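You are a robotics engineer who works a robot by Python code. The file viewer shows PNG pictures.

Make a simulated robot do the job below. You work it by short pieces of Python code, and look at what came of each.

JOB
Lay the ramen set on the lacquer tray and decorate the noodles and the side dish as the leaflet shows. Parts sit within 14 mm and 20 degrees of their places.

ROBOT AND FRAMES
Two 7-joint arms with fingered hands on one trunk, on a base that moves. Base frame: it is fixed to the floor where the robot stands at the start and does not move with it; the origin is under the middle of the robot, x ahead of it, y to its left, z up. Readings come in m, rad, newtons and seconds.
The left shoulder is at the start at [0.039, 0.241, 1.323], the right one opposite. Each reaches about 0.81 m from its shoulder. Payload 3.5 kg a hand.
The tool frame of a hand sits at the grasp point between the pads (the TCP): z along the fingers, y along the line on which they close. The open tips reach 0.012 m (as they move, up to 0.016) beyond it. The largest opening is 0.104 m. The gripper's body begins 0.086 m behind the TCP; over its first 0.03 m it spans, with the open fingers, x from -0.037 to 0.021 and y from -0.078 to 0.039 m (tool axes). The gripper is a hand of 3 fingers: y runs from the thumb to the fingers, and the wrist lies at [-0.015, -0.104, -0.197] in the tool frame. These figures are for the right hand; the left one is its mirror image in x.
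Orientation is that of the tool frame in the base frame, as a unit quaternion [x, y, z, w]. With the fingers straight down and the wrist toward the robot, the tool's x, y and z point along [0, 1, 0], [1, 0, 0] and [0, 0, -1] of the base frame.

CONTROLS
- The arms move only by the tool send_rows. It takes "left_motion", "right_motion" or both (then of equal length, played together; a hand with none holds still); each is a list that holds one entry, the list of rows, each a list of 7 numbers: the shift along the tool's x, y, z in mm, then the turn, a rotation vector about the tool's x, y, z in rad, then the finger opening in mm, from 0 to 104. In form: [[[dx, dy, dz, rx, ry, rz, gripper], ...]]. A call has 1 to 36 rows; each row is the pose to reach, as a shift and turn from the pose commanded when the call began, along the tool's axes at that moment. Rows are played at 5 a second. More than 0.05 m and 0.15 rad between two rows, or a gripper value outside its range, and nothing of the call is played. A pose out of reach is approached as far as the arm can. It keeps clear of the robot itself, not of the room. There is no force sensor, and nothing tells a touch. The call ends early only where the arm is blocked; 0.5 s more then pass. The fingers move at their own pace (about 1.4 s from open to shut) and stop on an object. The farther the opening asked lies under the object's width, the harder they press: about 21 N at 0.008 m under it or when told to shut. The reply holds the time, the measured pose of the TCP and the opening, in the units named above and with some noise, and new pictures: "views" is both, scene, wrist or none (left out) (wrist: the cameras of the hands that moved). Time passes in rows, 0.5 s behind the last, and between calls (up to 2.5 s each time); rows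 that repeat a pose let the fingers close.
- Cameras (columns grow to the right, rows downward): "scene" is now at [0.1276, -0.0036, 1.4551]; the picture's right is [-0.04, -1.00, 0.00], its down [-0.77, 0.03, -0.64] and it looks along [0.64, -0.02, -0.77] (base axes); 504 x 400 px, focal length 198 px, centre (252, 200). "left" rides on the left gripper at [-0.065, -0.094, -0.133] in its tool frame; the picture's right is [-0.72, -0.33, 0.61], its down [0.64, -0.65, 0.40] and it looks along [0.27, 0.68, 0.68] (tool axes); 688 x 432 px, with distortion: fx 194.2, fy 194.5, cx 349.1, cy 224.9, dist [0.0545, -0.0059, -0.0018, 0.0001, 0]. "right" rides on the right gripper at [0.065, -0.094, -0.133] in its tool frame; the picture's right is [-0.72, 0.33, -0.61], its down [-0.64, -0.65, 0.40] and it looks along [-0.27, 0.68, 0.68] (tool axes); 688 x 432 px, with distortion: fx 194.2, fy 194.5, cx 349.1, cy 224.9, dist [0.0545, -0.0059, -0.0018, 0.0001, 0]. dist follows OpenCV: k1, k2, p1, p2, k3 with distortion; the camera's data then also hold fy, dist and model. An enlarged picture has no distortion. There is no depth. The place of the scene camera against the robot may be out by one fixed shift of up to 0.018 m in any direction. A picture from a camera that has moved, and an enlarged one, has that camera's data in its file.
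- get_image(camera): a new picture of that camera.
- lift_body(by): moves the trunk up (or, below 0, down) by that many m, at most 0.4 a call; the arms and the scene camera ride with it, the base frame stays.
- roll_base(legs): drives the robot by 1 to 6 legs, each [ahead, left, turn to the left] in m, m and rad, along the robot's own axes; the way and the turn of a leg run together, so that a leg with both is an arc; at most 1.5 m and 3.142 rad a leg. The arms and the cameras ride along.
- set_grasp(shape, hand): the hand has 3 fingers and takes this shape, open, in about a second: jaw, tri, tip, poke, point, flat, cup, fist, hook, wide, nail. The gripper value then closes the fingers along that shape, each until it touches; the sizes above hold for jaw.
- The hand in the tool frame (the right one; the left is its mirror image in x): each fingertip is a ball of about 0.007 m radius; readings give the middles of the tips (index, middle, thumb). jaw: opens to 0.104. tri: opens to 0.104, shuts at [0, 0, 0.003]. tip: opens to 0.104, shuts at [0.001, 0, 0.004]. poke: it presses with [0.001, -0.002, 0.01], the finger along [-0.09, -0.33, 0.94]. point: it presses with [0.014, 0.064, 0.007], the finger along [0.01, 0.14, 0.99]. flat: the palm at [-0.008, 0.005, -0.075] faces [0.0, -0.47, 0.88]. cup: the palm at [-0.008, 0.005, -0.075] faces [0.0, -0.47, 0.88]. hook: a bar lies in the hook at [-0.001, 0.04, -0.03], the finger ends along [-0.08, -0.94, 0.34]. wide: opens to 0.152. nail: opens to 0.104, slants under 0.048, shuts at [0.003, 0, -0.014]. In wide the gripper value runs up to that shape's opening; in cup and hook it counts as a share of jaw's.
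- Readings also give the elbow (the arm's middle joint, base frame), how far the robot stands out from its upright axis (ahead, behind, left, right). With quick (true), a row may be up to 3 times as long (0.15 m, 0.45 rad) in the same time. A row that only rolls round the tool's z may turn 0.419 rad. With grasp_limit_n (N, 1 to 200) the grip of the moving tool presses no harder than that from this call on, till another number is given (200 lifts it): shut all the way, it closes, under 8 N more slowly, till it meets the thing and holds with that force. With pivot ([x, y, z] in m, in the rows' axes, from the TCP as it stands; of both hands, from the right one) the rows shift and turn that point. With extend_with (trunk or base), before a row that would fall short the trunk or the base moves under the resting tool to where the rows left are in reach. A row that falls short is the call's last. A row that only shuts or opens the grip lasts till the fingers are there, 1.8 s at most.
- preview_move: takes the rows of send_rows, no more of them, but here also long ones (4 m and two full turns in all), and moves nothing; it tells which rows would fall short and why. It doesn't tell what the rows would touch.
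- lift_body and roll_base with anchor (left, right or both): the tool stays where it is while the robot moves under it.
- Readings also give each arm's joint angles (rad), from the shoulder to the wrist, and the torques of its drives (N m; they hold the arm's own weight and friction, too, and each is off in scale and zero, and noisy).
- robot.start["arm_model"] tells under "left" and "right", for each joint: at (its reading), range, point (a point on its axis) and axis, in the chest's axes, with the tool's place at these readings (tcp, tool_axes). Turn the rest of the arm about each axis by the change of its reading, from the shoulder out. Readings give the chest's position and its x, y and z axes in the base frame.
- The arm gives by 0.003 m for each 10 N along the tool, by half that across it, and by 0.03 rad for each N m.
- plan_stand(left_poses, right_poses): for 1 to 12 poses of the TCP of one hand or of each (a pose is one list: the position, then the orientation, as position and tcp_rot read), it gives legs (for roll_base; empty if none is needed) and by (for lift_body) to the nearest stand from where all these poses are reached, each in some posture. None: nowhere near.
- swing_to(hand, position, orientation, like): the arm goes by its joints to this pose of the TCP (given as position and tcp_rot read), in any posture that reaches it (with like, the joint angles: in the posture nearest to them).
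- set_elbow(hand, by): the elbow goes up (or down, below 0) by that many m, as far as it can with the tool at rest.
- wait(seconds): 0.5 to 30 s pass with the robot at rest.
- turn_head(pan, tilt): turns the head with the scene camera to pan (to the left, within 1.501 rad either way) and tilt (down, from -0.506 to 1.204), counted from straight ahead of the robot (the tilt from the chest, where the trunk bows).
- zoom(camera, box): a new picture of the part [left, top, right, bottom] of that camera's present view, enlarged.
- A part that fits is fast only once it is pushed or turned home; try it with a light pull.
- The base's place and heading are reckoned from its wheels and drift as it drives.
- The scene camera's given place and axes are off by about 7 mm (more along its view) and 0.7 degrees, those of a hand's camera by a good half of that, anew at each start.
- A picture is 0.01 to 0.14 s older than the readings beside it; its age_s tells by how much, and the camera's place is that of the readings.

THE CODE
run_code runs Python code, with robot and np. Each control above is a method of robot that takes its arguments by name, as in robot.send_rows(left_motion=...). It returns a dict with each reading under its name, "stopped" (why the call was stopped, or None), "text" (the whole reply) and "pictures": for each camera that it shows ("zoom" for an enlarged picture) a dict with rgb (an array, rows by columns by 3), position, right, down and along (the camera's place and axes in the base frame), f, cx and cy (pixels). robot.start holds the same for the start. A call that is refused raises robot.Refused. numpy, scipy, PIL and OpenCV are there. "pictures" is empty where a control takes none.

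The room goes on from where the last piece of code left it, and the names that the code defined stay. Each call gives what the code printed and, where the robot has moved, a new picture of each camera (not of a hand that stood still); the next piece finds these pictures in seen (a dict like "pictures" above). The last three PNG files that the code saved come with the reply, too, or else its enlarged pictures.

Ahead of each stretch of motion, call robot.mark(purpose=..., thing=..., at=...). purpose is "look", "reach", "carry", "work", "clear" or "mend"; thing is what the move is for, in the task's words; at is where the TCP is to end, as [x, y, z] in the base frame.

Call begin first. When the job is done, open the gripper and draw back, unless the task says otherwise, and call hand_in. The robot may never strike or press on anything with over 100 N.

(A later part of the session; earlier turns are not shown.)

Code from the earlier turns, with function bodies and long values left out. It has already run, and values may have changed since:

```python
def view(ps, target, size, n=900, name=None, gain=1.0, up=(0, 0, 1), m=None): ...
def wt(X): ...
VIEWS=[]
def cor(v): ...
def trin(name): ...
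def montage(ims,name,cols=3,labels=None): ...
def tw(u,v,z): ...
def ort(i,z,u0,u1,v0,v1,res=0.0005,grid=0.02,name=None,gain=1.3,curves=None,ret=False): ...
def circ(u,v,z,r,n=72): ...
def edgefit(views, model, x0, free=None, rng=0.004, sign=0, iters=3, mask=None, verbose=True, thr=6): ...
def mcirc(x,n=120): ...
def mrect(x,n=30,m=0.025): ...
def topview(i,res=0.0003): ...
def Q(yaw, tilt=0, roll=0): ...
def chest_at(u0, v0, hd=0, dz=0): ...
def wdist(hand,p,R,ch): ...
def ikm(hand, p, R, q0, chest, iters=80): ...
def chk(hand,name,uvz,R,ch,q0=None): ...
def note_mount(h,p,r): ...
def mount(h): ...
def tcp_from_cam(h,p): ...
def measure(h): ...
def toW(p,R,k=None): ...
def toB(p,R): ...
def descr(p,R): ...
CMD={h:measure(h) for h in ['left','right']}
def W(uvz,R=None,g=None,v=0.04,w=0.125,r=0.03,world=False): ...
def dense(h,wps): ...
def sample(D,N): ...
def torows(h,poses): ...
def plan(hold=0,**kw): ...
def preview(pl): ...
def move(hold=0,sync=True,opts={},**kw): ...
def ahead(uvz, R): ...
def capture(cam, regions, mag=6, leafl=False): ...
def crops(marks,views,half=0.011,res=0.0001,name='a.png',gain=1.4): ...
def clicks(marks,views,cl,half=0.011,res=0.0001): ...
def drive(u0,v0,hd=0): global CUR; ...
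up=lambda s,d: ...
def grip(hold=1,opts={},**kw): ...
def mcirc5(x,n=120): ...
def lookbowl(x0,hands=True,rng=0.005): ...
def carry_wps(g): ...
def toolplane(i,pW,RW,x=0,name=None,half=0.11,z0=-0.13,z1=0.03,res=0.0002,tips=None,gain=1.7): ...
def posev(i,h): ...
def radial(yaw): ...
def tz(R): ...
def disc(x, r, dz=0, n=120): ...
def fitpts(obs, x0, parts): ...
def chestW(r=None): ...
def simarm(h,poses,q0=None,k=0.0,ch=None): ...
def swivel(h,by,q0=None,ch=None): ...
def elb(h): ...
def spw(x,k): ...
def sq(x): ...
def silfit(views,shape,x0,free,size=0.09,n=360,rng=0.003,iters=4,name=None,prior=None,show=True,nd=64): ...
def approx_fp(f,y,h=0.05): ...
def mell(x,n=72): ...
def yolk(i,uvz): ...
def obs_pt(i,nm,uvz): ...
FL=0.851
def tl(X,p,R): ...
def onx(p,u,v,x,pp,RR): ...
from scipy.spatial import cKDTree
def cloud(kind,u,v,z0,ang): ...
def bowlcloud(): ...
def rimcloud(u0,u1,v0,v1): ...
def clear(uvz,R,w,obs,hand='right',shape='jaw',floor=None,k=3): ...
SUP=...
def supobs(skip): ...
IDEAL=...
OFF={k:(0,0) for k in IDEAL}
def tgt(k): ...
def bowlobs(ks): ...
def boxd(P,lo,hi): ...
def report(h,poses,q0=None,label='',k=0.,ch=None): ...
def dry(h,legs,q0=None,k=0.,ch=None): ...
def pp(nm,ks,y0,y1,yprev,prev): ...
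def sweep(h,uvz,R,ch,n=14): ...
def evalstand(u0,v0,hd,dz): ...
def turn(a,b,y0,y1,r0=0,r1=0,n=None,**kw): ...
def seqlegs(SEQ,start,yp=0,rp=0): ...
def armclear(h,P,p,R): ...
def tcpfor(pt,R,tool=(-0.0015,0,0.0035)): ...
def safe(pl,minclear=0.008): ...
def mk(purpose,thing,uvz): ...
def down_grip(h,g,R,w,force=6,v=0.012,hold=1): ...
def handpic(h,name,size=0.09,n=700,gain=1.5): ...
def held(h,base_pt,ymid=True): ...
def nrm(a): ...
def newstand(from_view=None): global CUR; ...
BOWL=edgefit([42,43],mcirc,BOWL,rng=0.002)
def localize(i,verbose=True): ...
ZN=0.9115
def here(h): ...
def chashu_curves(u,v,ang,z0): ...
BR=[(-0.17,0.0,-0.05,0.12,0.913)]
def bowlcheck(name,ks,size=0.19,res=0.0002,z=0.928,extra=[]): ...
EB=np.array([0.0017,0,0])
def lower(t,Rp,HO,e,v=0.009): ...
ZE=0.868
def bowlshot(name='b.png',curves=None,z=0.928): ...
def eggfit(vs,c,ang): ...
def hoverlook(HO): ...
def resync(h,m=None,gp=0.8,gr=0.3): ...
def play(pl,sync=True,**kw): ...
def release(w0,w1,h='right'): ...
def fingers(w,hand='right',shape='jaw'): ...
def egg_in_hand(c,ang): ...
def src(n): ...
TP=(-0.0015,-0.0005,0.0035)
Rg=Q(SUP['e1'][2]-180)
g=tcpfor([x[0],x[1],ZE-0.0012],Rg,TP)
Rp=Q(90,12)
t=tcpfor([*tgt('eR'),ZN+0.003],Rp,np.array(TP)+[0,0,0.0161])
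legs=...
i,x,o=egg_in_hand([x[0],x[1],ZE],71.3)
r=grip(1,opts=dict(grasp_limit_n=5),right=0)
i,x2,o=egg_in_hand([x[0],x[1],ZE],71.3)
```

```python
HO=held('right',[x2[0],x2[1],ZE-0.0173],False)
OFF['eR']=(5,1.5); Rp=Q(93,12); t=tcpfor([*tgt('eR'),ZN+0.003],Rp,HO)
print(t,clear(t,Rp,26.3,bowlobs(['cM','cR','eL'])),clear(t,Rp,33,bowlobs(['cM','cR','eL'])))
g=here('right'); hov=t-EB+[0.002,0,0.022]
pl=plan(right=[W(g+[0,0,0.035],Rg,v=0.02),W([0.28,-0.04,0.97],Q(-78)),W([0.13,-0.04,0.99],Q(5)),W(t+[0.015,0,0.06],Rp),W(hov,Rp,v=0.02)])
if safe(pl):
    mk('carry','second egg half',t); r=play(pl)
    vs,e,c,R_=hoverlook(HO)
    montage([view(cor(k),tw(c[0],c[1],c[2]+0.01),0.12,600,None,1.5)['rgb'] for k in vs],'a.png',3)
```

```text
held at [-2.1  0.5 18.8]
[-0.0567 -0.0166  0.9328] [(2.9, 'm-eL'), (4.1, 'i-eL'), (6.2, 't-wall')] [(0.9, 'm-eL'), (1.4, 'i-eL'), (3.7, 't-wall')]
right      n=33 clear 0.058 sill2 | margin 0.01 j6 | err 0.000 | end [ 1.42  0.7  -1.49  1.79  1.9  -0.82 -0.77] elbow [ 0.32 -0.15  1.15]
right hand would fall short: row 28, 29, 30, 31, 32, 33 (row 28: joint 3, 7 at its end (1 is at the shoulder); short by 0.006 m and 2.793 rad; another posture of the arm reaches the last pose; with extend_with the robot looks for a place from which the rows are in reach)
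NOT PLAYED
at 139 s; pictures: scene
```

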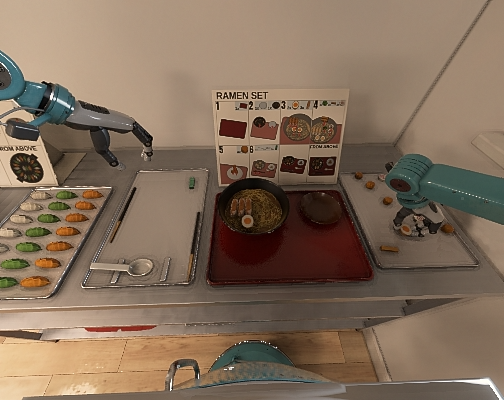

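```python
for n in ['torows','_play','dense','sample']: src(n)
print(np.array(torows('right',pl['right'])).round(2)[22:])
```

```text
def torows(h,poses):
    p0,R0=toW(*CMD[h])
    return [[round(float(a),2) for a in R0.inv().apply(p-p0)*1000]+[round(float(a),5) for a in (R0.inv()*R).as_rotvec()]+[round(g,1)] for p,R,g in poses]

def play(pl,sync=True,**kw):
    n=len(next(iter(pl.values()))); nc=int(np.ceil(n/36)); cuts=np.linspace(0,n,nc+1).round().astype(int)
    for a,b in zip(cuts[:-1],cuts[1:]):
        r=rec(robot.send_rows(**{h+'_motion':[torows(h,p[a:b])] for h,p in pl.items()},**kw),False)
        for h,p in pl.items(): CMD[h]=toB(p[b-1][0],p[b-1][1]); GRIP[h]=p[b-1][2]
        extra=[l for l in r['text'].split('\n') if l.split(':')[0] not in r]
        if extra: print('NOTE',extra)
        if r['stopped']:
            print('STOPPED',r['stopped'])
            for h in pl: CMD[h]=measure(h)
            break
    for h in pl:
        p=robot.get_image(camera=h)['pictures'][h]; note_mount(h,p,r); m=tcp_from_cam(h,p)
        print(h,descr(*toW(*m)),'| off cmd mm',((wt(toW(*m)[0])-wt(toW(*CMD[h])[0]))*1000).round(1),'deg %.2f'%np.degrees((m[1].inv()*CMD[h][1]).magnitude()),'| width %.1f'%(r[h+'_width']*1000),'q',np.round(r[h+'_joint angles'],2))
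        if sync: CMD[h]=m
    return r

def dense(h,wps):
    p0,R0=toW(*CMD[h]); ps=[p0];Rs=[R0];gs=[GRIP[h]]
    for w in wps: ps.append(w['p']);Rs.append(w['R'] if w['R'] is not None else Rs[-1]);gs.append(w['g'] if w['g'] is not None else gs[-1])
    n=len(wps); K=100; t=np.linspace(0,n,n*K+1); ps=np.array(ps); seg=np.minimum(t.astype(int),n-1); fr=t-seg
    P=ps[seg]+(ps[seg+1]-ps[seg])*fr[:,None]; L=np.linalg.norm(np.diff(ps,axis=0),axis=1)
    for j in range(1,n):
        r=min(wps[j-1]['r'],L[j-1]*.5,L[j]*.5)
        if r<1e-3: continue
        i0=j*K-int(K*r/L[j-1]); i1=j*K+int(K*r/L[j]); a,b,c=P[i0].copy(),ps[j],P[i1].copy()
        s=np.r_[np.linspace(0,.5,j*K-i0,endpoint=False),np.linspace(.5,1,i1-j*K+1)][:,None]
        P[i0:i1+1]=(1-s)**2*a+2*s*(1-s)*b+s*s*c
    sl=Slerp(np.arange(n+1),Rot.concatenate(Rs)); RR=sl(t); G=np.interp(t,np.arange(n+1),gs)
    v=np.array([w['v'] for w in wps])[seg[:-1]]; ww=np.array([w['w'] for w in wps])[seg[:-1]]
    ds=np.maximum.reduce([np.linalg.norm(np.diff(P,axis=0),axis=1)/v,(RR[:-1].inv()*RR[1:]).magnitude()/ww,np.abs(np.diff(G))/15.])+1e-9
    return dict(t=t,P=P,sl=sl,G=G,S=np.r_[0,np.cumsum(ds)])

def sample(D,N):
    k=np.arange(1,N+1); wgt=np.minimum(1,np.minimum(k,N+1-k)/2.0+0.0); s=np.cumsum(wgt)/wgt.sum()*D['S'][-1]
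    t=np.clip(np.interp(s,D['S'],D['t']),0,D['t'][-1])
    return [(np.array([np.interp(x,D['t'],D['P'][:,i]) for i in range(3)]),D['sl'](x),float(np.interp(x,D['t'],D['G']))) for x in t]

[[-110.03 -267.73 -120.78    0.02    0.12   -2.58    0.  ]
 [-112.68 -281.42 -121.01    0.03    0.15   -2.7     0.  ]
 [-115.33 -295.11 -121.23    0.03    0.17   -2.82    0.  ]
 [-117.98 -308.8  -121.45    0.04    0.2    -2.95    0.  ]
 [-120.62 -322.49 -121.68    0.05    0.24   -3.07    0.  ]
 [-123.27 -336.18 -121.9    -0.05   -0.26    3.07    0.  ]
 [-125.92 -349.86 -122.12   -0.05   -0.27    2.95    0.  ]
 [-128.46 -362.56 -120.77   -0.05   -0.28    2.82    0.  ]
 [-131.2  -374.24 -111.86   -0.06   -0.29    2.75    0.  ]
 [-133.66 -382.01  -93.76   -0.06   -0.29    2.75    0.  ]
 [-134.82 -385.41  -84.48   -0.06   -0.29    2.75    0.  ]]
at 139 s; pictures: none, as the robot has not moved
```

```python
def torows(h,poses):
    p0,R0=toW(*CMD[h]); out=[]; prev=np.zeros(3)
    for p,R,g in poses:
        rv=(R0.inv()*R).as_rotvec(); n=np.linalg.norm(rv)
        if n>1.5:
            alt=rv*(1-2*np.pi/n)
            if np.linalg.norm(alt-prev)<np.linalg.norm(rv-prev): rv=alt
        prev=rv; out.append([round(float(a),2) for a in R0.inv().apply(p-p0)*1000]+[round(float(a),5) for a in rv]+[round(g,1)])
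    return out
pl=plan(right=[W(g+[0,0,0.035],Rg,v=0.02),W([0.28,-0.04,0.965],Q(-72)),W([0.13,-0.04,0.985],Q(10)),W(t+[0.015,0,0.06],Rp),W(hov,Rp,v=0.02)])
if safe(pl):
    mk('carry','second egg half',t); r=play(pl)
    vs,e,c,R_=hoverlook(HO)
    montage([view(cor(k),tw(c[0],c[1],c[2]+0.01),0.12,600,None,1.5)['rgb'] for k in vs],'a.png',3)
```

```text
right      n=33 clear 0.058 sill2 | margin 0.04 j4 | err 0.000 | end [ 1.42  0.7  -1.49  1.79  1.9  -0.82 -0.77] elbow [ 0.32 -0.15  1.15]
right uvz [-54.1 -16.2 953.9] yaw 92.8 tilt 12.0 roll 0.1 | off cmd mm [ 2.3  0.4 -0.9] deg 0.24 | width 23.8 q [ 1.42  0.71 -1.49  1.79  1.9  -0.82 -0.77]
view 108 right 6 tiles
localize 108 75 pts: true-read mm [ 0.1 -0.7  1.8]
view 109 left 6 tiles
localize 109 95 pts: true-read mm [1.8 0.  0.4]
view 110 scene 1 tiles
localize 110 53 pts: true-read mm [ 1.3 -0.  -0.1]
tips [ 19.9  19.6 -19.7] predicted base [-0.0586 -0.015   0.9374]
at 146 s; pictures: scene, right, a.png
```

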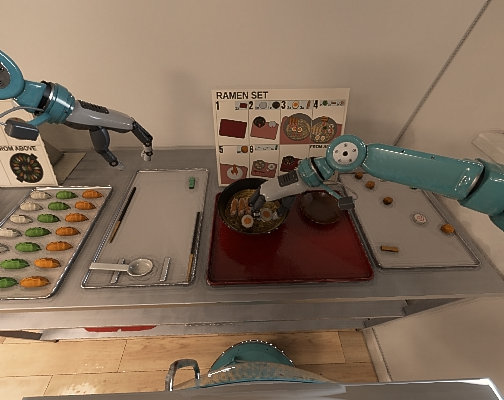

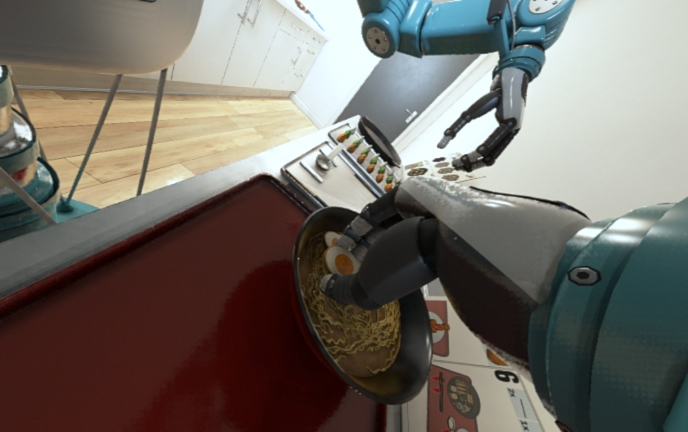

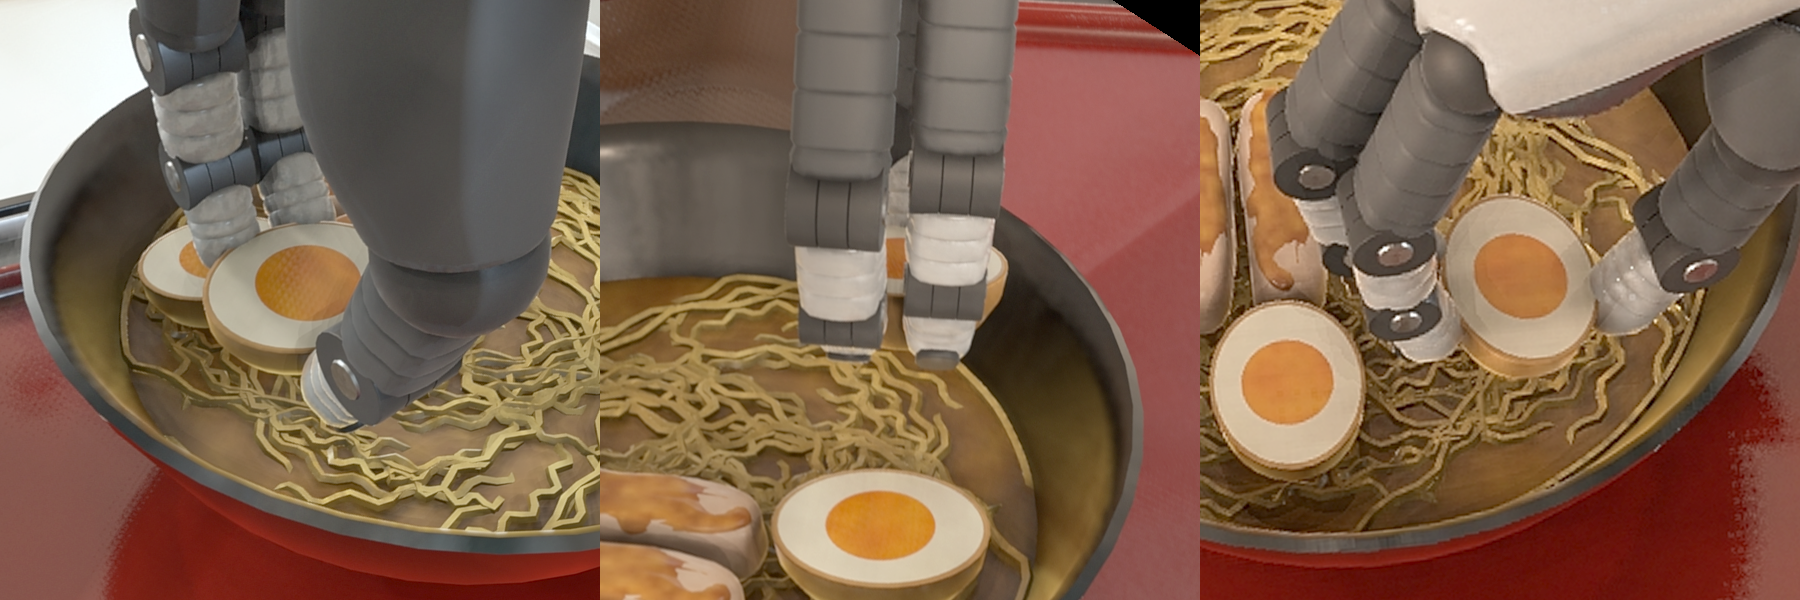

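```python
def tilted(Rw,a,b):
    M=np.array([wt(tw(0,0,0)+Rw.apply(ax))-wt(tw(0,0,0)) for ax in np.eye(3)])
    def m(x,n=90):
        t=np.linspace(0,2*np.pi,n,endpoint=False); N=np.cos(t)[:,None]*M[0]+np.sin(t)[:,None]*M[1]
        return np.array(x[:3])+(a*np.cos(t))[:,None]*M[0]*x[3]+(b*np.sin(t))[:,None]*M[1]*x[3],N
    return m,M
m,M=tilted(R_,0.0104,0.0095); top=c-M[2]*0.0173; print(top)
y=edgefit([vs[0],vs[2]],m,[*top,1.0],rng=0.002,sign=1,iters=4)
print('base',y[:3]+M[2]*0.0173,'target',tgt('eR'))
montage([ort(k,top[2],top[0]-.04,top[0]+.04,top[1]-.04,top[1]+.04,res=0.00013,grid=0.01,curves=[m(y)[0]]) for k in (vs[0],vs[2])],'a.png',2)
```

```text
[-0.055  -0.0148  0.9543]
[-0.0545 -0.0151  0.9551  0.9991] [90, 90] med res mm 0.13
base [-0.058  -0.0153  0.9382] target [-0.0612 -0.0147]
at 146 s; pictures: a.png
```

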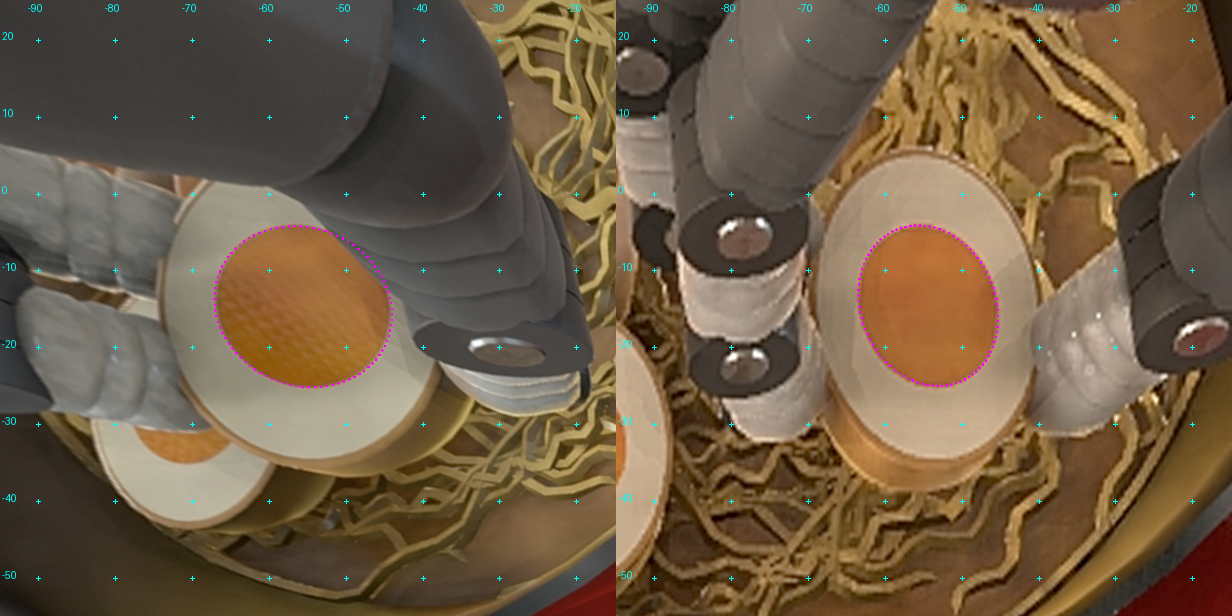

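```python
i,c,tc,R_=lower(t+[0,0,0.0003],Rp,HO,e)
print(clear(tc,R_,26,bowlobs(['cM','cR','eL'])),clear(tc,R_,33,bowlobs(['cM','cR','eL'])))
reg=[(c[0]-.05,c[0]+.05,c[1]-.04,c[1]+.04,c[2]+.01),BR[0]]
iL=capture('left',reg,mag=6); iS=capture('scene',reg)
montage([view(cor(k),tw(c[0],c[1],c[2]+0.015),0.12,600,None,1.5)['rgb'] for k in (i,iL,iS)],'a.png',3)
```

```text
right uvz [-57.9 -16.2 933. ] yaw 92.7 tilt 12.0 roll 0.1 | off cmd mm [-0.7 -0.1  0.8] deg 0.27 | width 23.7 q [ 1.37  0.69 -1.5   1.76  1.88 -0.8  -0.8 ]
view 111 right 6 tiles
localize 111 58 pts: true-read mm [ 1. -0. -0.]
tcp [-0.2  0.3 -0.1] piece base at [-61.4 -14.3 914.7] tips [ 19.9  19.6 -19.7]
[(3.0, 'm-eL'), (3.9, 'i-eL'), (6.7, 't-wall')] [(1.0, 'm-eL'), (1.2, 'i-eL'), (4.0, 't-wall')]
view 112 left 4 tiles
view 113 scene 1 tiles
at 147 s; pictures: scene, right, a.png
```

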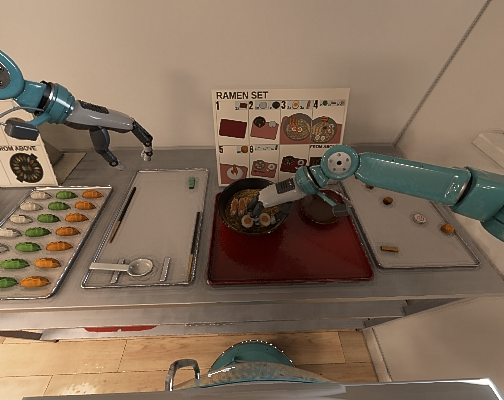

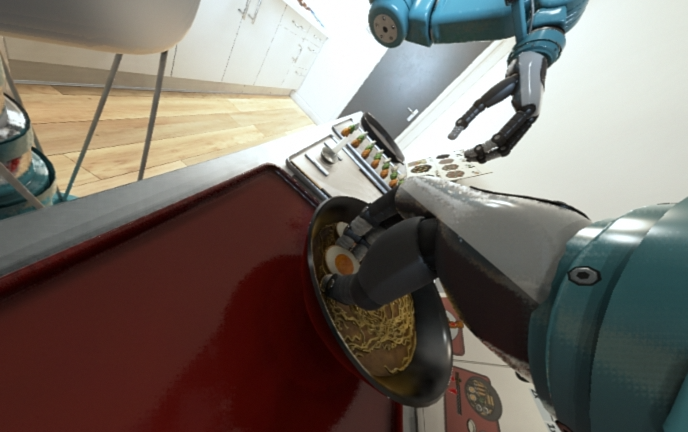

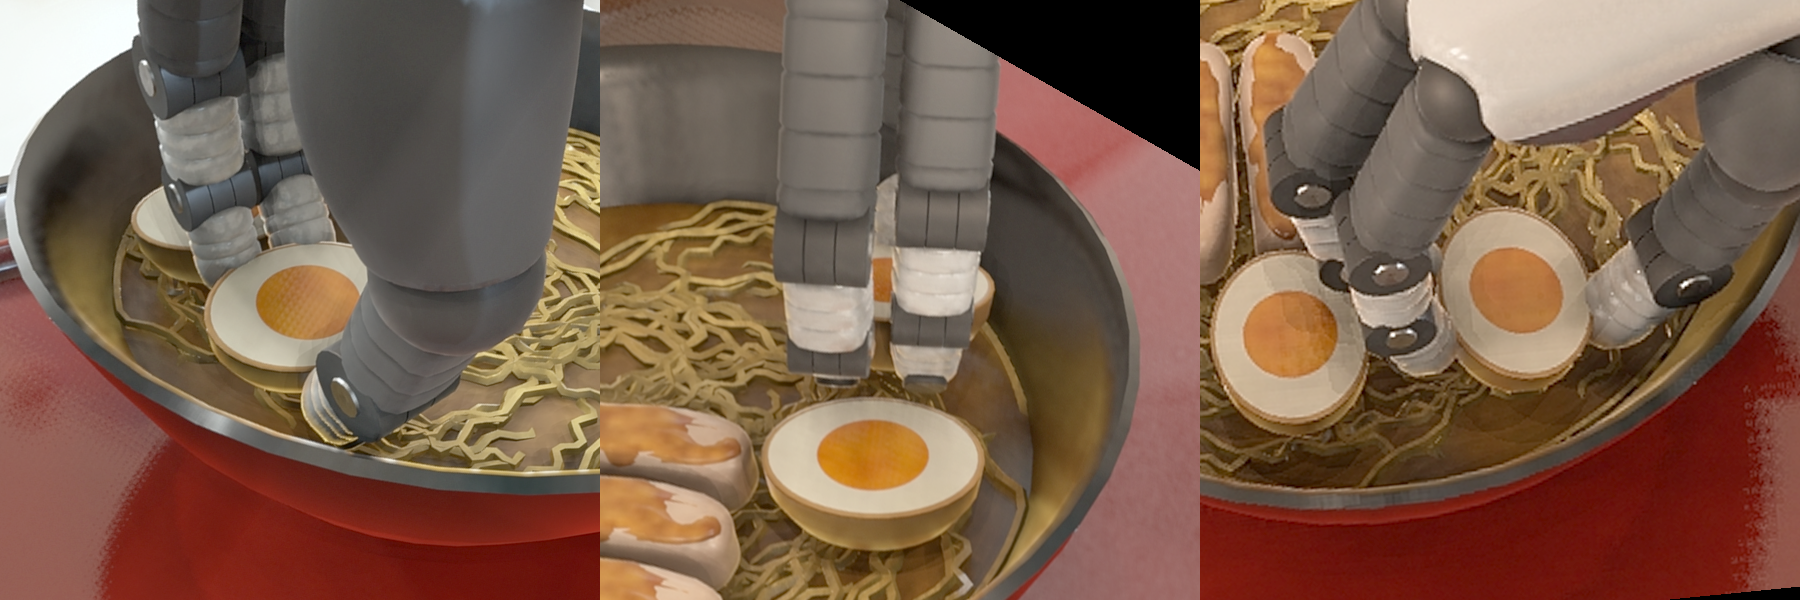

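```python
mk('clear','second egg half',here('right'))
release(26,33)
i=capture('right',BR,mag=4); iL=capture('left',reg,mag=6); iS=capture('scene',reg)
montage([view(cor(k),tw(c[0],c[1],c[2]+0.015),0.12,600,None,1.5)['rgb'] for k in (i,iL,iS)],'a.png',3)
```

```text
right uvz [-57.8 -16.  933.4] yaw 92.7 tilt 12.0 roll 0.1 | off cmd mm [-0.5  0.1  1.2] deg 0.28 | width 31.8 q [ 1.38  0.69 -1.5   1.76  1.88 -0.8  -0.8 ]
[ 23.1  23.7 -25.1]
view 114 right 6 tiles
view 115 left 4 tiles
view 116 scene 1 tiles
at 148 s; pictures: scene, right, a.png
```

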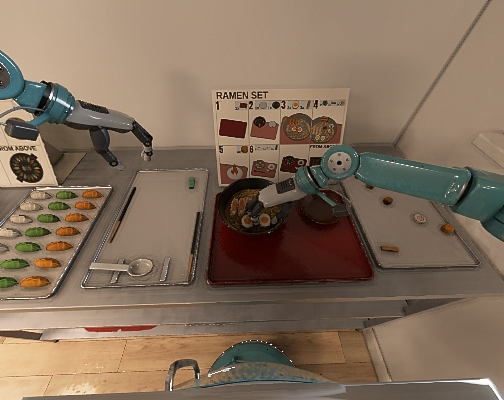

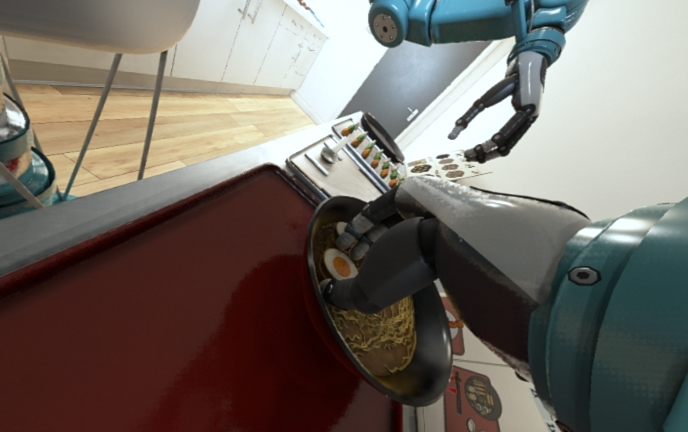

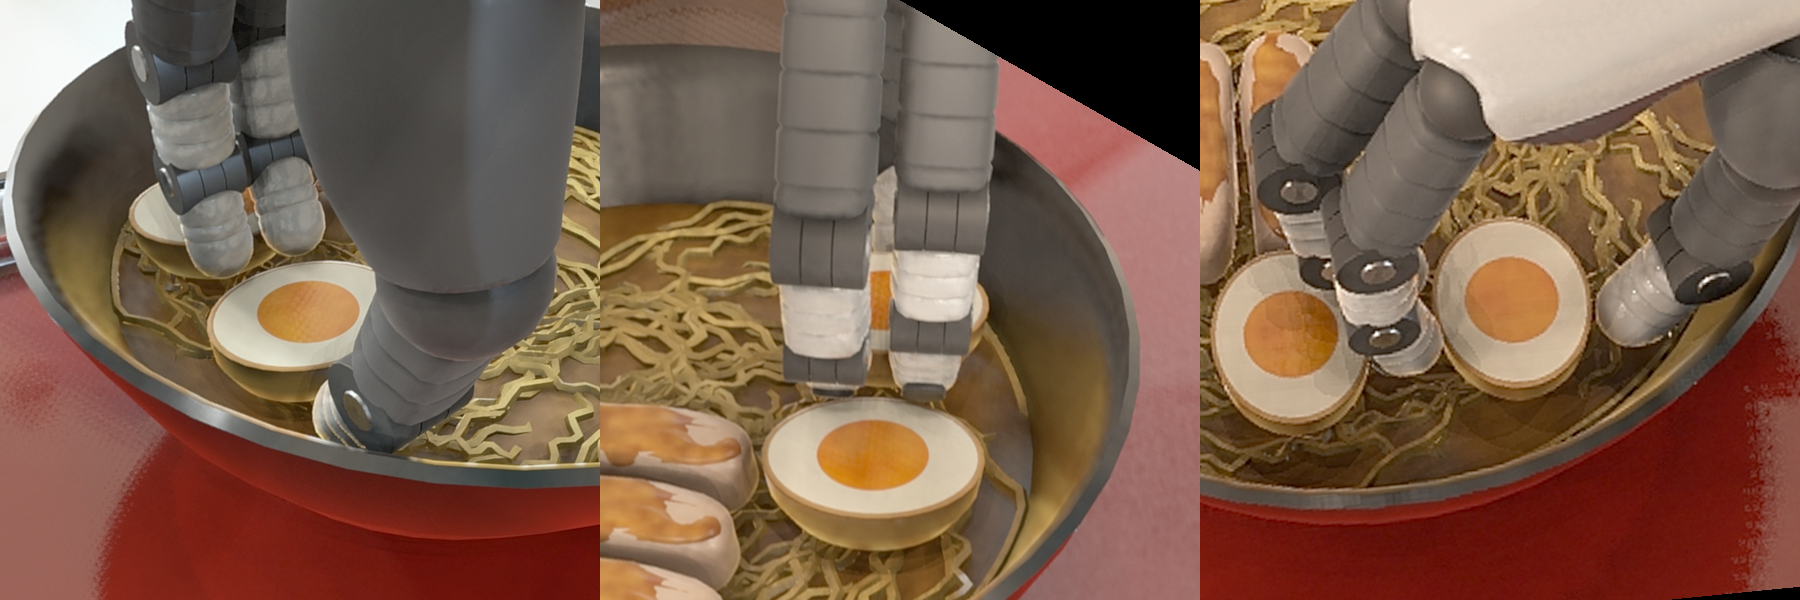

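```python
SUP.pop('e1',None)
localize(iS); ye=eggfit([iS],[-0.061,-0.015,ZN],90) if False else edgefit([iS],lambda x:mell([x[0],x[1],x[2],.0195,.015,x[3]]),[-0.060,-0.015,ZN+0.0173,np.radians(90)],free=[0,1,3],rng=0.003,sign=-1,iters=4)
OFF['eR']=tuple((ye[:2]-BOWL[:2])*1000-np.array(IDEAL['eR'][:2])); print(OFF['eR'],np.degrees(ye[3]))
iT=capture('scene',[(0.23,0.50,-0.12,0.24,0.86)])
ort(iT,0.861,0.23,0.51,-0.12,0.24,res=0.0003,name='a.png')
print([(i,v['cam'],len(v['tiles'])) for i,v in enumerate(VIEWS)][-30:])
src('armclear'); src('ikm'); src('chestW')
```

```text
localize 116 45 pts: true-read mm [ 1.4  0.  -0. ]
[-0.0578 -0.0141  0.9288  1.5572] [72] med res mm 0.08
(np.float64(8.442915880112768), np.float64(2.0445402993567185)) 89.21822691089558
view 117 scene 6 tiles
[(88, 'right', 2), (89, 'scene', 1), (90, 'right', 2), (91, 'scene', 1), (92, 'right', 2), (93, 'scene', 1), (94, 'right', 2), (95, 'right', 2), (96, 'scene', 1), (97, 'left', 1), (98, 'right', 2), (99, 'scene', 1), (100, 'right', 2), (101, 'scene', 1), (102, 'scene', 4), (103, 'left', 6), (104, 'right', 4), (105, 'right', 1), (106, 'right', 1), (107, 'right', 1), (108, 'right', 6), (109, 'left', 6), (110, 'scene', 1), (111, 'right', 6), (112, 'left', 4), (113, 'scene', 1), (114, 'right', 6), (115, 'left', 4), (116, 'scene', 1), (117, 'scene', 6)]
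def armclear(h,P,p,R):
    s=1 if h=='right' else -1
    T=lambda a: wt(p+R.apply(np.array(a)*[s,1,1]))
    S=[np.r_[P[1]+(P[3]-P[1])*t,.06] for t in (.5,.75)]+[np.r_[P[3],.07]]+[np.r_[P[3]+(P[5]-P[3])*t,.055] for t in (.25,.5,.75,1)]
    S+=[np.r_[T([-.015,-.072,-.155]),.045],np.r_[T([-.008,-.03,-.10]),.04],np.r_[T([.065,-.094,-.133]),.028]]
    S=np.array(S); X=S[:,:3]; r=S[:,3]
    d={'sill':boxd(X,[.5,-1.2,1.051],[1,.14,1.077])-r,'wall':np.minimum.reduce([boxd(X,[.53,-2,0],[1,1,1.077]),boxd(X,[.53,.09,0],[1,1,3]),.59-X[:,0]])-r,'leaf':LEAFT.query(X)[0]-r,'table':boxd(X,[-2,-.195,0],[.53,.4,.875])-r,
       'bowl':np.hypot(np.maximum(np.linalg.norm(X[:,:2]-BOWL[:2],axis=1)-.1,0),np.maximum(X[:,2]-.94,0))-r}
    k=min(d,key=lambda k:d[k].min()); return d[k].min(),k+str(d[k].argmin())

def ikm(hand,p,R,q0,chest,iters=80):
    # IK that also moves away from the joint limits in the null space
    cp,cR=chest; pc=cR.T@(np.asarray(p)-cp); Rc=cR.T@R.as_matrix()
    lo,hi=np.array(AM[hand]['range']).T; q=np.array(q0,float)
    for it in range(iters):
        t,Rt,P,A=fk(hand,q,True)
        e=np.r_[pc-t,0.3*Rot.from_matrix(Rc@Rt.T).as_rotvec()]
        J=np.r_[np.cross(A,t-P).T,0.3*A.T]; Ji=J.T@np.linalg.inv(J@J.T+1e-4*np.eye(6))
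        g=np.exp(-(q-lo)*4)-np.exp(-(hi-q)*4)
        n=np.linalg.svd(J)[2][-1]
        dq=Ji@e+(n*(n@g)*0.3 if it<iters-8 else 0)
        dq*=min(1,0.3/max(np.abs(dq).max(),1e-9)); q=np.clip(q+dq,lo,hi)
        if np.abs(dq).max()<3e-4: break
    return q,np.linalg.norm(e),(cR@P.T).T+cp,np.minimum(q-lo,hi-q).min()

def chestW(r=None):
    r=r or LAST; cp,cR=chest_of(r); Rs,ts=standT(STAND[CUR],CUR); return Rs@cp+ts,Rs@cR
at 148 s; pictures: a.png
```

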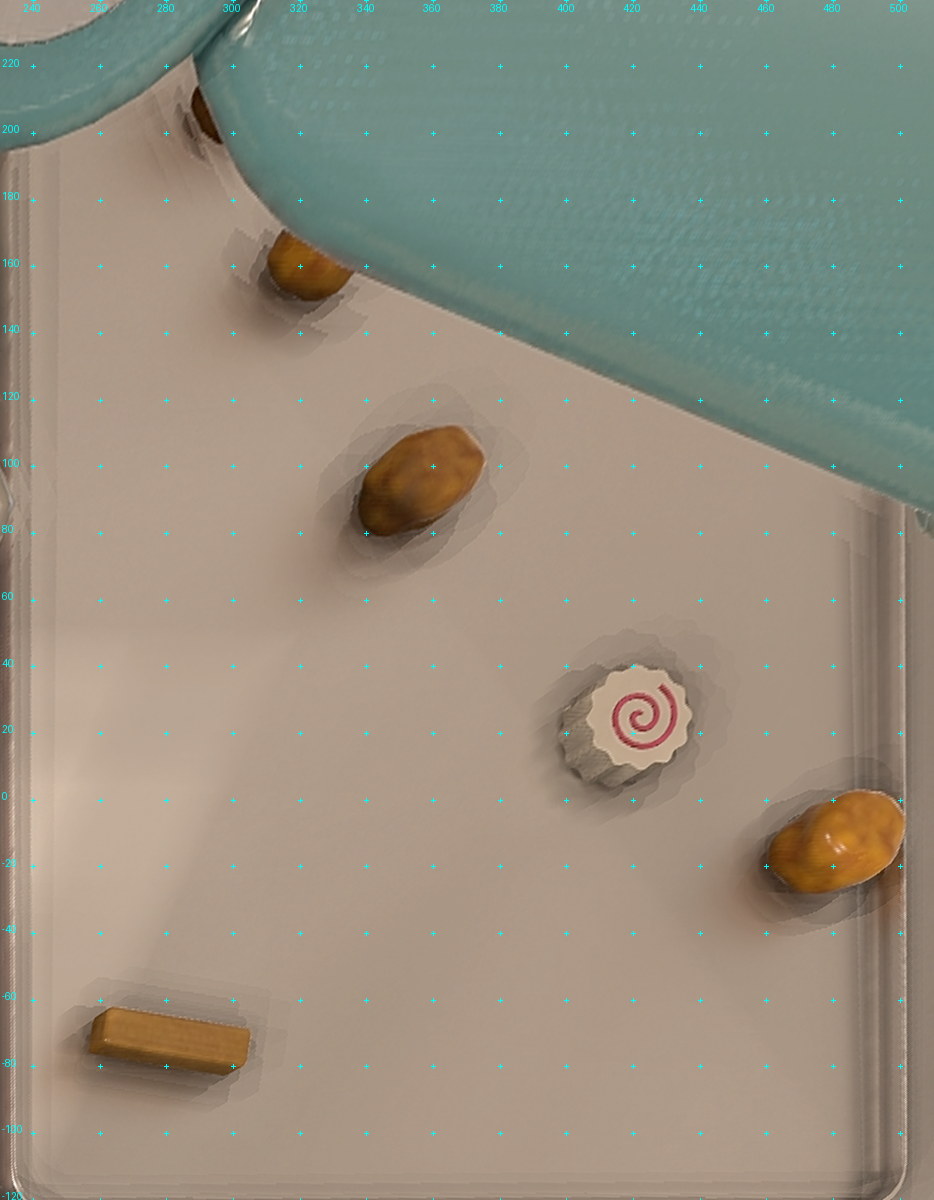

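```python
def trees(obs): return {n:cKDTree(c) for n,c in obs.items()}
M0=np.array([wt(tw(0,0,0)+ax)-wt(tw(0,0,0)) for ax in np.eye(3)]).T  # world vec -> table vec
from functools import lru_cache
@lru_cache(None)
def fing(w,hand='right',shape='jaw'):
    F=fingers(w,hand,shape); return np.concatenate(list(F.values())),sum([[k[0]]*len(v) for k,v in F.items()],[])
def fclear(uvz,R,w,T,shape='jaw',floor=None,hand='right'):
    S,nm=fing(w,hand,shape); P=np.asarray(uvz)+R.apply(S[:,:3])@M0.T; best=(99,'')
    for n,tr in T.items():
        d=tr.query(P)[0]-S[:,3]; j=d.argmin(); dd=d[j]*1000-(2.5 if n=='wall' else 0)
        if dd<best[0]: best=(round(float(dd),1),nm[j]+'-'+n)
    return best
def placepose(k,yaw,tilt,roll,HO,off=None,dz=0.001,half=(0.016,0.016),gt=0,gr=0):
    # piece base centre at target; raised so that its lowest corner is dz over the noodles when the hand leans more than at the pick
    R=Q(yaw,tilt,roll); o=np.array(OFF[k] if off is None else off)/1000
    lift=half[1]*abs(np.sin(np.radians(tilt-gt)))+half[0]*abs(np.sin(np.radians(roll-gr)))
    return tcpfor([BOWL[0]+IDEAL[k][0]/1000+o[0],BOWL[1]+IDEAL[k][1]/1000+o[1],ZN+dz+lift],R,HO),R
base=['cM','cR','eL','eR']
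HN=(-0.002,0,0.0135)
for k,others in [('nB',[]),('nB',['nA']),('nA',[]),('nA',['nB']),('nB',['g']),('nA',['nB','g']),('nB',['nA','g'])]:
    T=trees(bowlobs(base+others)); print(k,others)
    for off in [(0,0),(-3,0),(-4,2 if k=='nA' else -1)]:
        row=[]
        for yaw in range(-180,180,10):
            p,R=placepose(k,yaw,0,0,HN,off); c=fclear(p,R,36,T)
            if c[0]>-2.5: row.append('%d:%.1f%s'%(yaw,c[0],c[1]))
        print('  ',off,row)
```

```text
nB []
   (0, 0) ['-10:-1.9t-eR', '0:3.2t-eR', '10:3.0t-wall', '20:-0.1t-wall']
   (-3, 0) ['-170:-0.9i-wall', '0:0.2t-eR', '10:5.1t-wall', '20:2.0t-wall', '30:-0.9t-wall']
   (-4, -1) ['-170:-1.6m-eR', '0:-0.8t-eR', '10:4.3t-eR', '20:2.1t-wall', '30:-0.7t-wall']
nB ['nA']
   (0, 0) []
   (-3, 0) []
   (-4, -1) []
nA []
   (0, 0) ['-180:2.3t-wall', '-170:5.4t-wall', '-160:3.3i-wall', '-150:0.4i-wall', '-140:-2.2i-wall', '10:-1.4m-wall', '20:2.9m-wall', '30:6.6m-wall', '40:4.4t-wall', '50:1.5t-wall', '60:-1.8t-wall', '170:-0.4t-wall']
   (-3, 0) ['-180:4.5t-wall', '-170:7.4t-wall', '-160:6.0i-wall', '-150:3.0i-wall', '-140:0.4i-wall', '-130:-1.8i-wall', '10:0.4m-wall', '20:4.6m-wall', '30:8.5m-wall', '40:7.1t-wall', '50:4.1t-wall', '60:0.9t-wall', '70:-1.9t-wall', '160:-0.8t-wall', '170:1.8t-wall']
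   (-4, 2) ['-180:4.0t-wall', '-170:6.9t-wall', '-160:6.9i-wall', '-150:3.8i-wall', '-140:1.2i-wall', '-130:-1.1i-wall', '10:-0.3m-wall', '20:3.8m-wall', '30:7.9m-wall', '40:8.0t-wall', '50:4.9t-wall', '60:1.8t-wall', '70:-1.1t-wall', '160:-1.2t-wall', '170:1.4t-wall']
nA ['nB']
   (0, 0) ['40:-2.1t-nB', '50:1.5t-wall', '60:-1.8t-wall']
   (-3, 0) ['50:0.3t-nB', '60:0.9t-wall', '70:-1.9t-wall']
   (-4, 2) ['50:1.3t-nB', '60:1.8t-wall', '70:-1.1t-wall']
nB ['g']
   (0, 0) ['-10:-1.9t-eR', '0:3.2t-eR', '10:3.0t-wall', '20:-0.1t-wall']
   (-3, 0) ['-170:-0.9i-wall', '0:0.2t-eR', '10:5.1t-wall', '20:1.5i-g', '30:-1.7i-g']
   (-4, -1) ['-170:-1.6m-eR', '0:-0.8t-eR', '10:4.3t-eR', '20:0.5i-g', '30:-2.4i-g']
nA ['nB', 'g']
   (0, 0) ['40:-2.1t-nB', '50:1.5t-wall', '60:-1.8t-wall']
   (-3, 0) ['50:0.3t-nB', '60:0.9t-wall', '70:-1.9t-wall']
   (-4, 2) ['50:1.3t-nB', '60:1.8t-wall', '70:-1.1t-wall']
nB ['nA', 'g']
   (0, 0) []
   (-3, 0) []
   (-4, -1) []
at 148 s; pictures: none, as the robot has not moved
```

```python
import itertools
def search(k,others,HO,w,yaws,offs,tilts=(-12,-6,0,6,12),rolls=(0,),dz=0.001,half=(0.016,0.016),shape='jaw',thr=0,gr=0):
    T=trees(bowlobs(others)); out=[]
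    for yaw in yaws:
        best=None
        for off,tl,rl in itertools.product(offs,tilts,rolls):
            p,R=placepose(k,yaw,tl,rl,HO,off,dz,half,gr=gr); c=fclear(p,R,w,T,shape)
            sc=min(c[0],3)-0.25*np.hypot(*off)-0.06*abs(tl)-0.06*abs(rl-gr)
            if best is None or sc>best[0]: best=(sc,yaw,c,off,tl,rl)
        if best[2][0]>thr: out.append(best); print('    yaw %d: %s off %s tilt %d roll %d'%best[1:])
    return out
offs=[(0,0),(-3,0),(-5,0),(-3,3),(-3,-3),(0,3),(0,-3),(2,0)]
for k,others in [('nB',[]),('nB',['nA']),('nA',[]),('nA',['nB'])]:
    print(k,others); search(k,base+others,HN,36,range(-180,180,10),offs)
ch=chestW()
for n in ('n1','n2'):
    print(n); s=SUP[n]; T=trees(supobs([n]))
    for yaw in range(-130,61,15):
        R=Q(yaw); p=tcpfor([s[0],s[1],FL],R,HN); sw=sweep('right',p,R,ch)
        print('  ',yaw,fclear(p,R,42,T),'arm clear %.3f'%max([c for z,m,c in sw if m>0.05] or [-9]))
```

```text
nB []
    yaw -180: (0.2, 'm-eR') off (2, 0) tilt 12 roll 0
    yaw -170: (2.8, 'm-eR') off (0, 3) tilt 12 roll 0
    yaw -160: (2.7, 'i-wall') off (-3, 0) tilt 12 roll 0
    yaw -150: (3.1, 'i-wall') off (-5, 0) tilt 12 roll 0
    yaw -140: (2.3, 'i-wall') off (-5, 0) tilt 12 roll 0
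    yaw -130: (2.1, 'm-wall') off (-5, 0) tilt 12 roll 0
    yaw -120: (0.3, 'm-wall') off (-5, 0) tilt 12 roll 0
    yaw -10: (1.6, 't-eR') off (2, 0) tilt -6 roll 0
    yaw 0: (3.2, 't-eR') off (0, 0) tilt 0 roll 0
    yaw 10: (3.0, 't-wall') off (0, 0) tilt 0 roll 0
    yaw 20: (3.0, 't-wall') off (0, 0) tilt -6 roll 0
    yaw 30: (3.7, 't-wall') off (0, 0) tilt -12 roll 0
    yaw 40: (4.2, 't-wall') off (-3, 0) tilt -12 roll 0
    yaw 50: (2.9, 't-wall') off (-3, 0) tilt -12 roll 0
    yaw 60: (2.9, 't-wall') off (-3, 3) tilt -12 roll 0
    yaw 70: (3.1, 't-wall') off (-5, 0) tilt -12 roll 0
    yaw 80: (3.0, 't-wall') off (-5, 0) tilt -12 roll 0
    yaw 90: (1.2, 'i-eR') off (-3, 3) tilt -12 roll 0
nB ['nA']
    yaw -140: (1.6, 't-nA') off (-5, 0) tilt 12 roll 0
    yaw -130: (2.1, 'm-wall') off (-5, 0) tilt 12 roll 0
    yaw -120: (0.3, 'm-wall') off (-5, 0) tilt 12 roll 0
    yaw 0: (0.5, 'i-nA') off (0, 0) tilt 12 roll 0
    yaw 10: (0.5, 'm-nA') off (-3, 3) tilt 12 roll 0
    yaw 50: (0.2, 'm-nA') off (-3, -3) tilt -12 roll 0
    yaw 60: (3.6, 't-wall') off (-5, 0) tilt -12 roll 0
    yaw 70: (3.1, 't-wall') off (-5, 0) tilt -12 roll 0
    yaw 80: (3.0, 't-wall') off (-5, 0) tilt -12 roll 0
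    yaw 90: (1.2, 'i-eR') off (-3, 3) tilt -12 roll 0
nA []
    yaw -180: (4.9, 't-wall') off (0, 0) tilt -6 roll 0
    yaw -170: (5.4, 't-wall') off (0, 0) tilt 0 roll 0
    yaw -160: (3.3, 'i-wall') off (0, 0) tilt 0 roll 0
    yaw -150: (2.8, 'i-wall') off (0, 0) tilt 6 roll 0
    yaw -140: (2.8, 'i-wall') off (0, 0) tilt 12 roll 0
    yaw -130: (3.5, 'i-wall') off (-3, 0) tilt 12 roll 0
    yaw -120: (3.7, 'i-wall') off (-5, 0) tilt 12 roll 0
    yaw -110: (2.5, 'i-wall') off (-5, 0) tilt 12 roll 0
    yaw -100: (1.8, 'i-wall') off (-5, 0) tilt 12 roll 0
    yaw -90: (1.5, 'm-wall') off (-5, 0) tilt 12 roll 0
    yaw -20: (1.1, 'm-wall') off (-3, -3) tilt 12 roll 0
    yaw -10: (3.5, 'm-wall') off (-3, -3) tilt 12 roll 0
    yaw 0: (2.6, 'm-wall') off (0, 0) tilt 12 roll 0
    yaw 10: (5.0, 'm-wall') off (0, 0) tilt 12 roll 0
    yaw 20: (2.9, 'm-wall') off (0, 0) tilt 0 roll 0
    yaw 30: (6.6, 'm-wall') off (0, 0) tilt 0 roll 0
    yaw 40: (4.4, 't-wall') off (0, 0) tilt 0 roll 0
    yaw 50: (4.2, 't-wall') off (0, 0) tilt -6 roll 0
    yaw 60: (4.5, 't-wall') off (0, 0) tilt -12 roll 0
    yaw 70: (2.5, 't-wall') off (0, 0) tilt -12 roll 0
    yaw 80: (3.4, 't-wall') off (-3, 0) tilt -12 roll 0
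    yaw 90: (3.9, 't-wall') off (-5, 0) tilt -12 roll 0
    yaw 100: (3.0, 't-wall') off (-5, 0) tilt -12 roll 0
    yaw 110: (2.6, 't-wall') off (-5, 0) tilt -12 roll 0
    yaw 120: (2.6, 't-wall') off (-5, 0) tilt -12 roll 0
    yaw 130: (2.9, 't-wall') off (-5, 0) tilt -12 roll 0
    yaw 140: (3.3, 't-wall') off (-3, -3) tilt -12 roll 0
    yaw 150: (3.5, 't-wall') off (-3, 0) tilt -12 roll 0
    yaw 160: (3.8, 't-wall') off (-5, 0) tilt -6 roll 0
    yaw 170: (2.3, 't-wall') off (0, 0) tilt -6 roll 0
nA ['nB']
    yaw -180: (0.5, 'm-nB') off (-3, -3) tilt 12 roll 0
    yaw -170: (0.5, 'm-nB') off (0, 0) tilt 12 roll 0
    yaw -160: (0.6, 'm-nB') off (0, 0) tilt 12 roll 0
    yaw -150: (0.5, 'm-nB') off (0, 0) tilt 12 roll 0
    yaw -140: (0.5, 'm-nB') off (0, 0) tilt 12 roll 0
    yaw -130: (0.9, 'i-wall') off (0, 0) tilt 12 roll 0
    yaw -120: (2.0, 'i-wall') off (-3, 0) tilt 12 roll 0
    yaw -110: (2.5, 'i-wall') off (-5, 0) tilt 12 roll 0
    yaw -100: (1.8, 'i-wall') off (-5, 0) tilt 12 roll 0
    yaw -90: (1.5, 'm-wall') off (-5, 0) tilt 12 roll 0
    yaw 20: (0.6, 't-nB') off (-3, 0) tilt -12 roll 0
    yaw 30: (1.9, 'm-wall') off (0, 3) tilt -12 roll 0
    yaw 40: (2.6, 't-nB') off (0, 0) tilt -12 roll 0
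    yaw 50: (3.1, 't-nB') off (0, 0) tilt -6 roll 0
    yaw 60: (4.5, 't-wall') off (0, 0) tilt -12 roll 0
    yaw 70: (2.5, 't-wall') off (0, 0) tilt -12 roll 0
    yaw 80: (3.4, 't-wall') off (-3, 0) tilt -12 roll 0
    yaw 90: (3.9, 't-wall') off (-5, 0) tilt -12 roll 0
    yaw 100: (3.0, 't-wall') off (-5, 0) tilt -12 roll 0
    yaw 110: (2.6, 't-wall') off (-5, 0) tilt -12 roll 0
    yaw 120: (2.6, 't-wall') off (-5, 0) tilt -12 roll 0
    yaw 130: (0.9, 'i-nB') off (-5, 0) tilt -12 roll 0
n1
   -130 (10.1, 'm-k4') arm clear 0.049
   -115 (5.2, 'm-k4') arm clear 0.049
   -100 (7.3, 'm-k4') arm clear 0.049
   -85 (14.9, 'm-k4') arm clear 0.049
   -70 (24.9, 'm-k4') arm clear 0.049
   -55 (28.8, 'm-rim') arm clear 0.049
   -40 (34.0, 'm-rim') arm clear 0.049
   -25 (41.4, 'm-rim') arm clear 0.049
   -10 (42.9, 't-k4') arm clear 0.029
   5 (34.3, 't-k4') arm clear 0.001
   20 (25.2, 't-k4') arm clear -0.024
   35 (16.8, 't-k4') arm clear -0.047
   50 (11.3, 't-k4') arm clear -0.055
n2
   -130 (-1.6, 't-rim') arm clear -9.000
   -115 (-0.8, 'i-m2') arm clear -9.000
   -100 (-1.2, 'm-m2') arm clear -9.000
   -85 (-2.3, 'm-m2') arm clear -9.000
   -70 (-0.3, 'm-m2') arm clear -9.000
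   -55 (-4.2, 'i-rim') arm clear 0.047
   -40 (-6.4, 'i-rim') arm clear 0.049
   -25 (-6.0, 'i-rim') arm clear 0.049
   -10 (-6.2, 'm-rim') arm clear 0.049
   5 (-6.9, 'i-rim') arm clear 0.032
   20 (-5.4, 'm-rim') arm clear -9.000
   35 (-6.6, 'm-rim') arm clear -9.000
   50 (-6.1, 'm-rim') arm clear -9.000
at 148 s; pictures: none, as the robot has not moved
```

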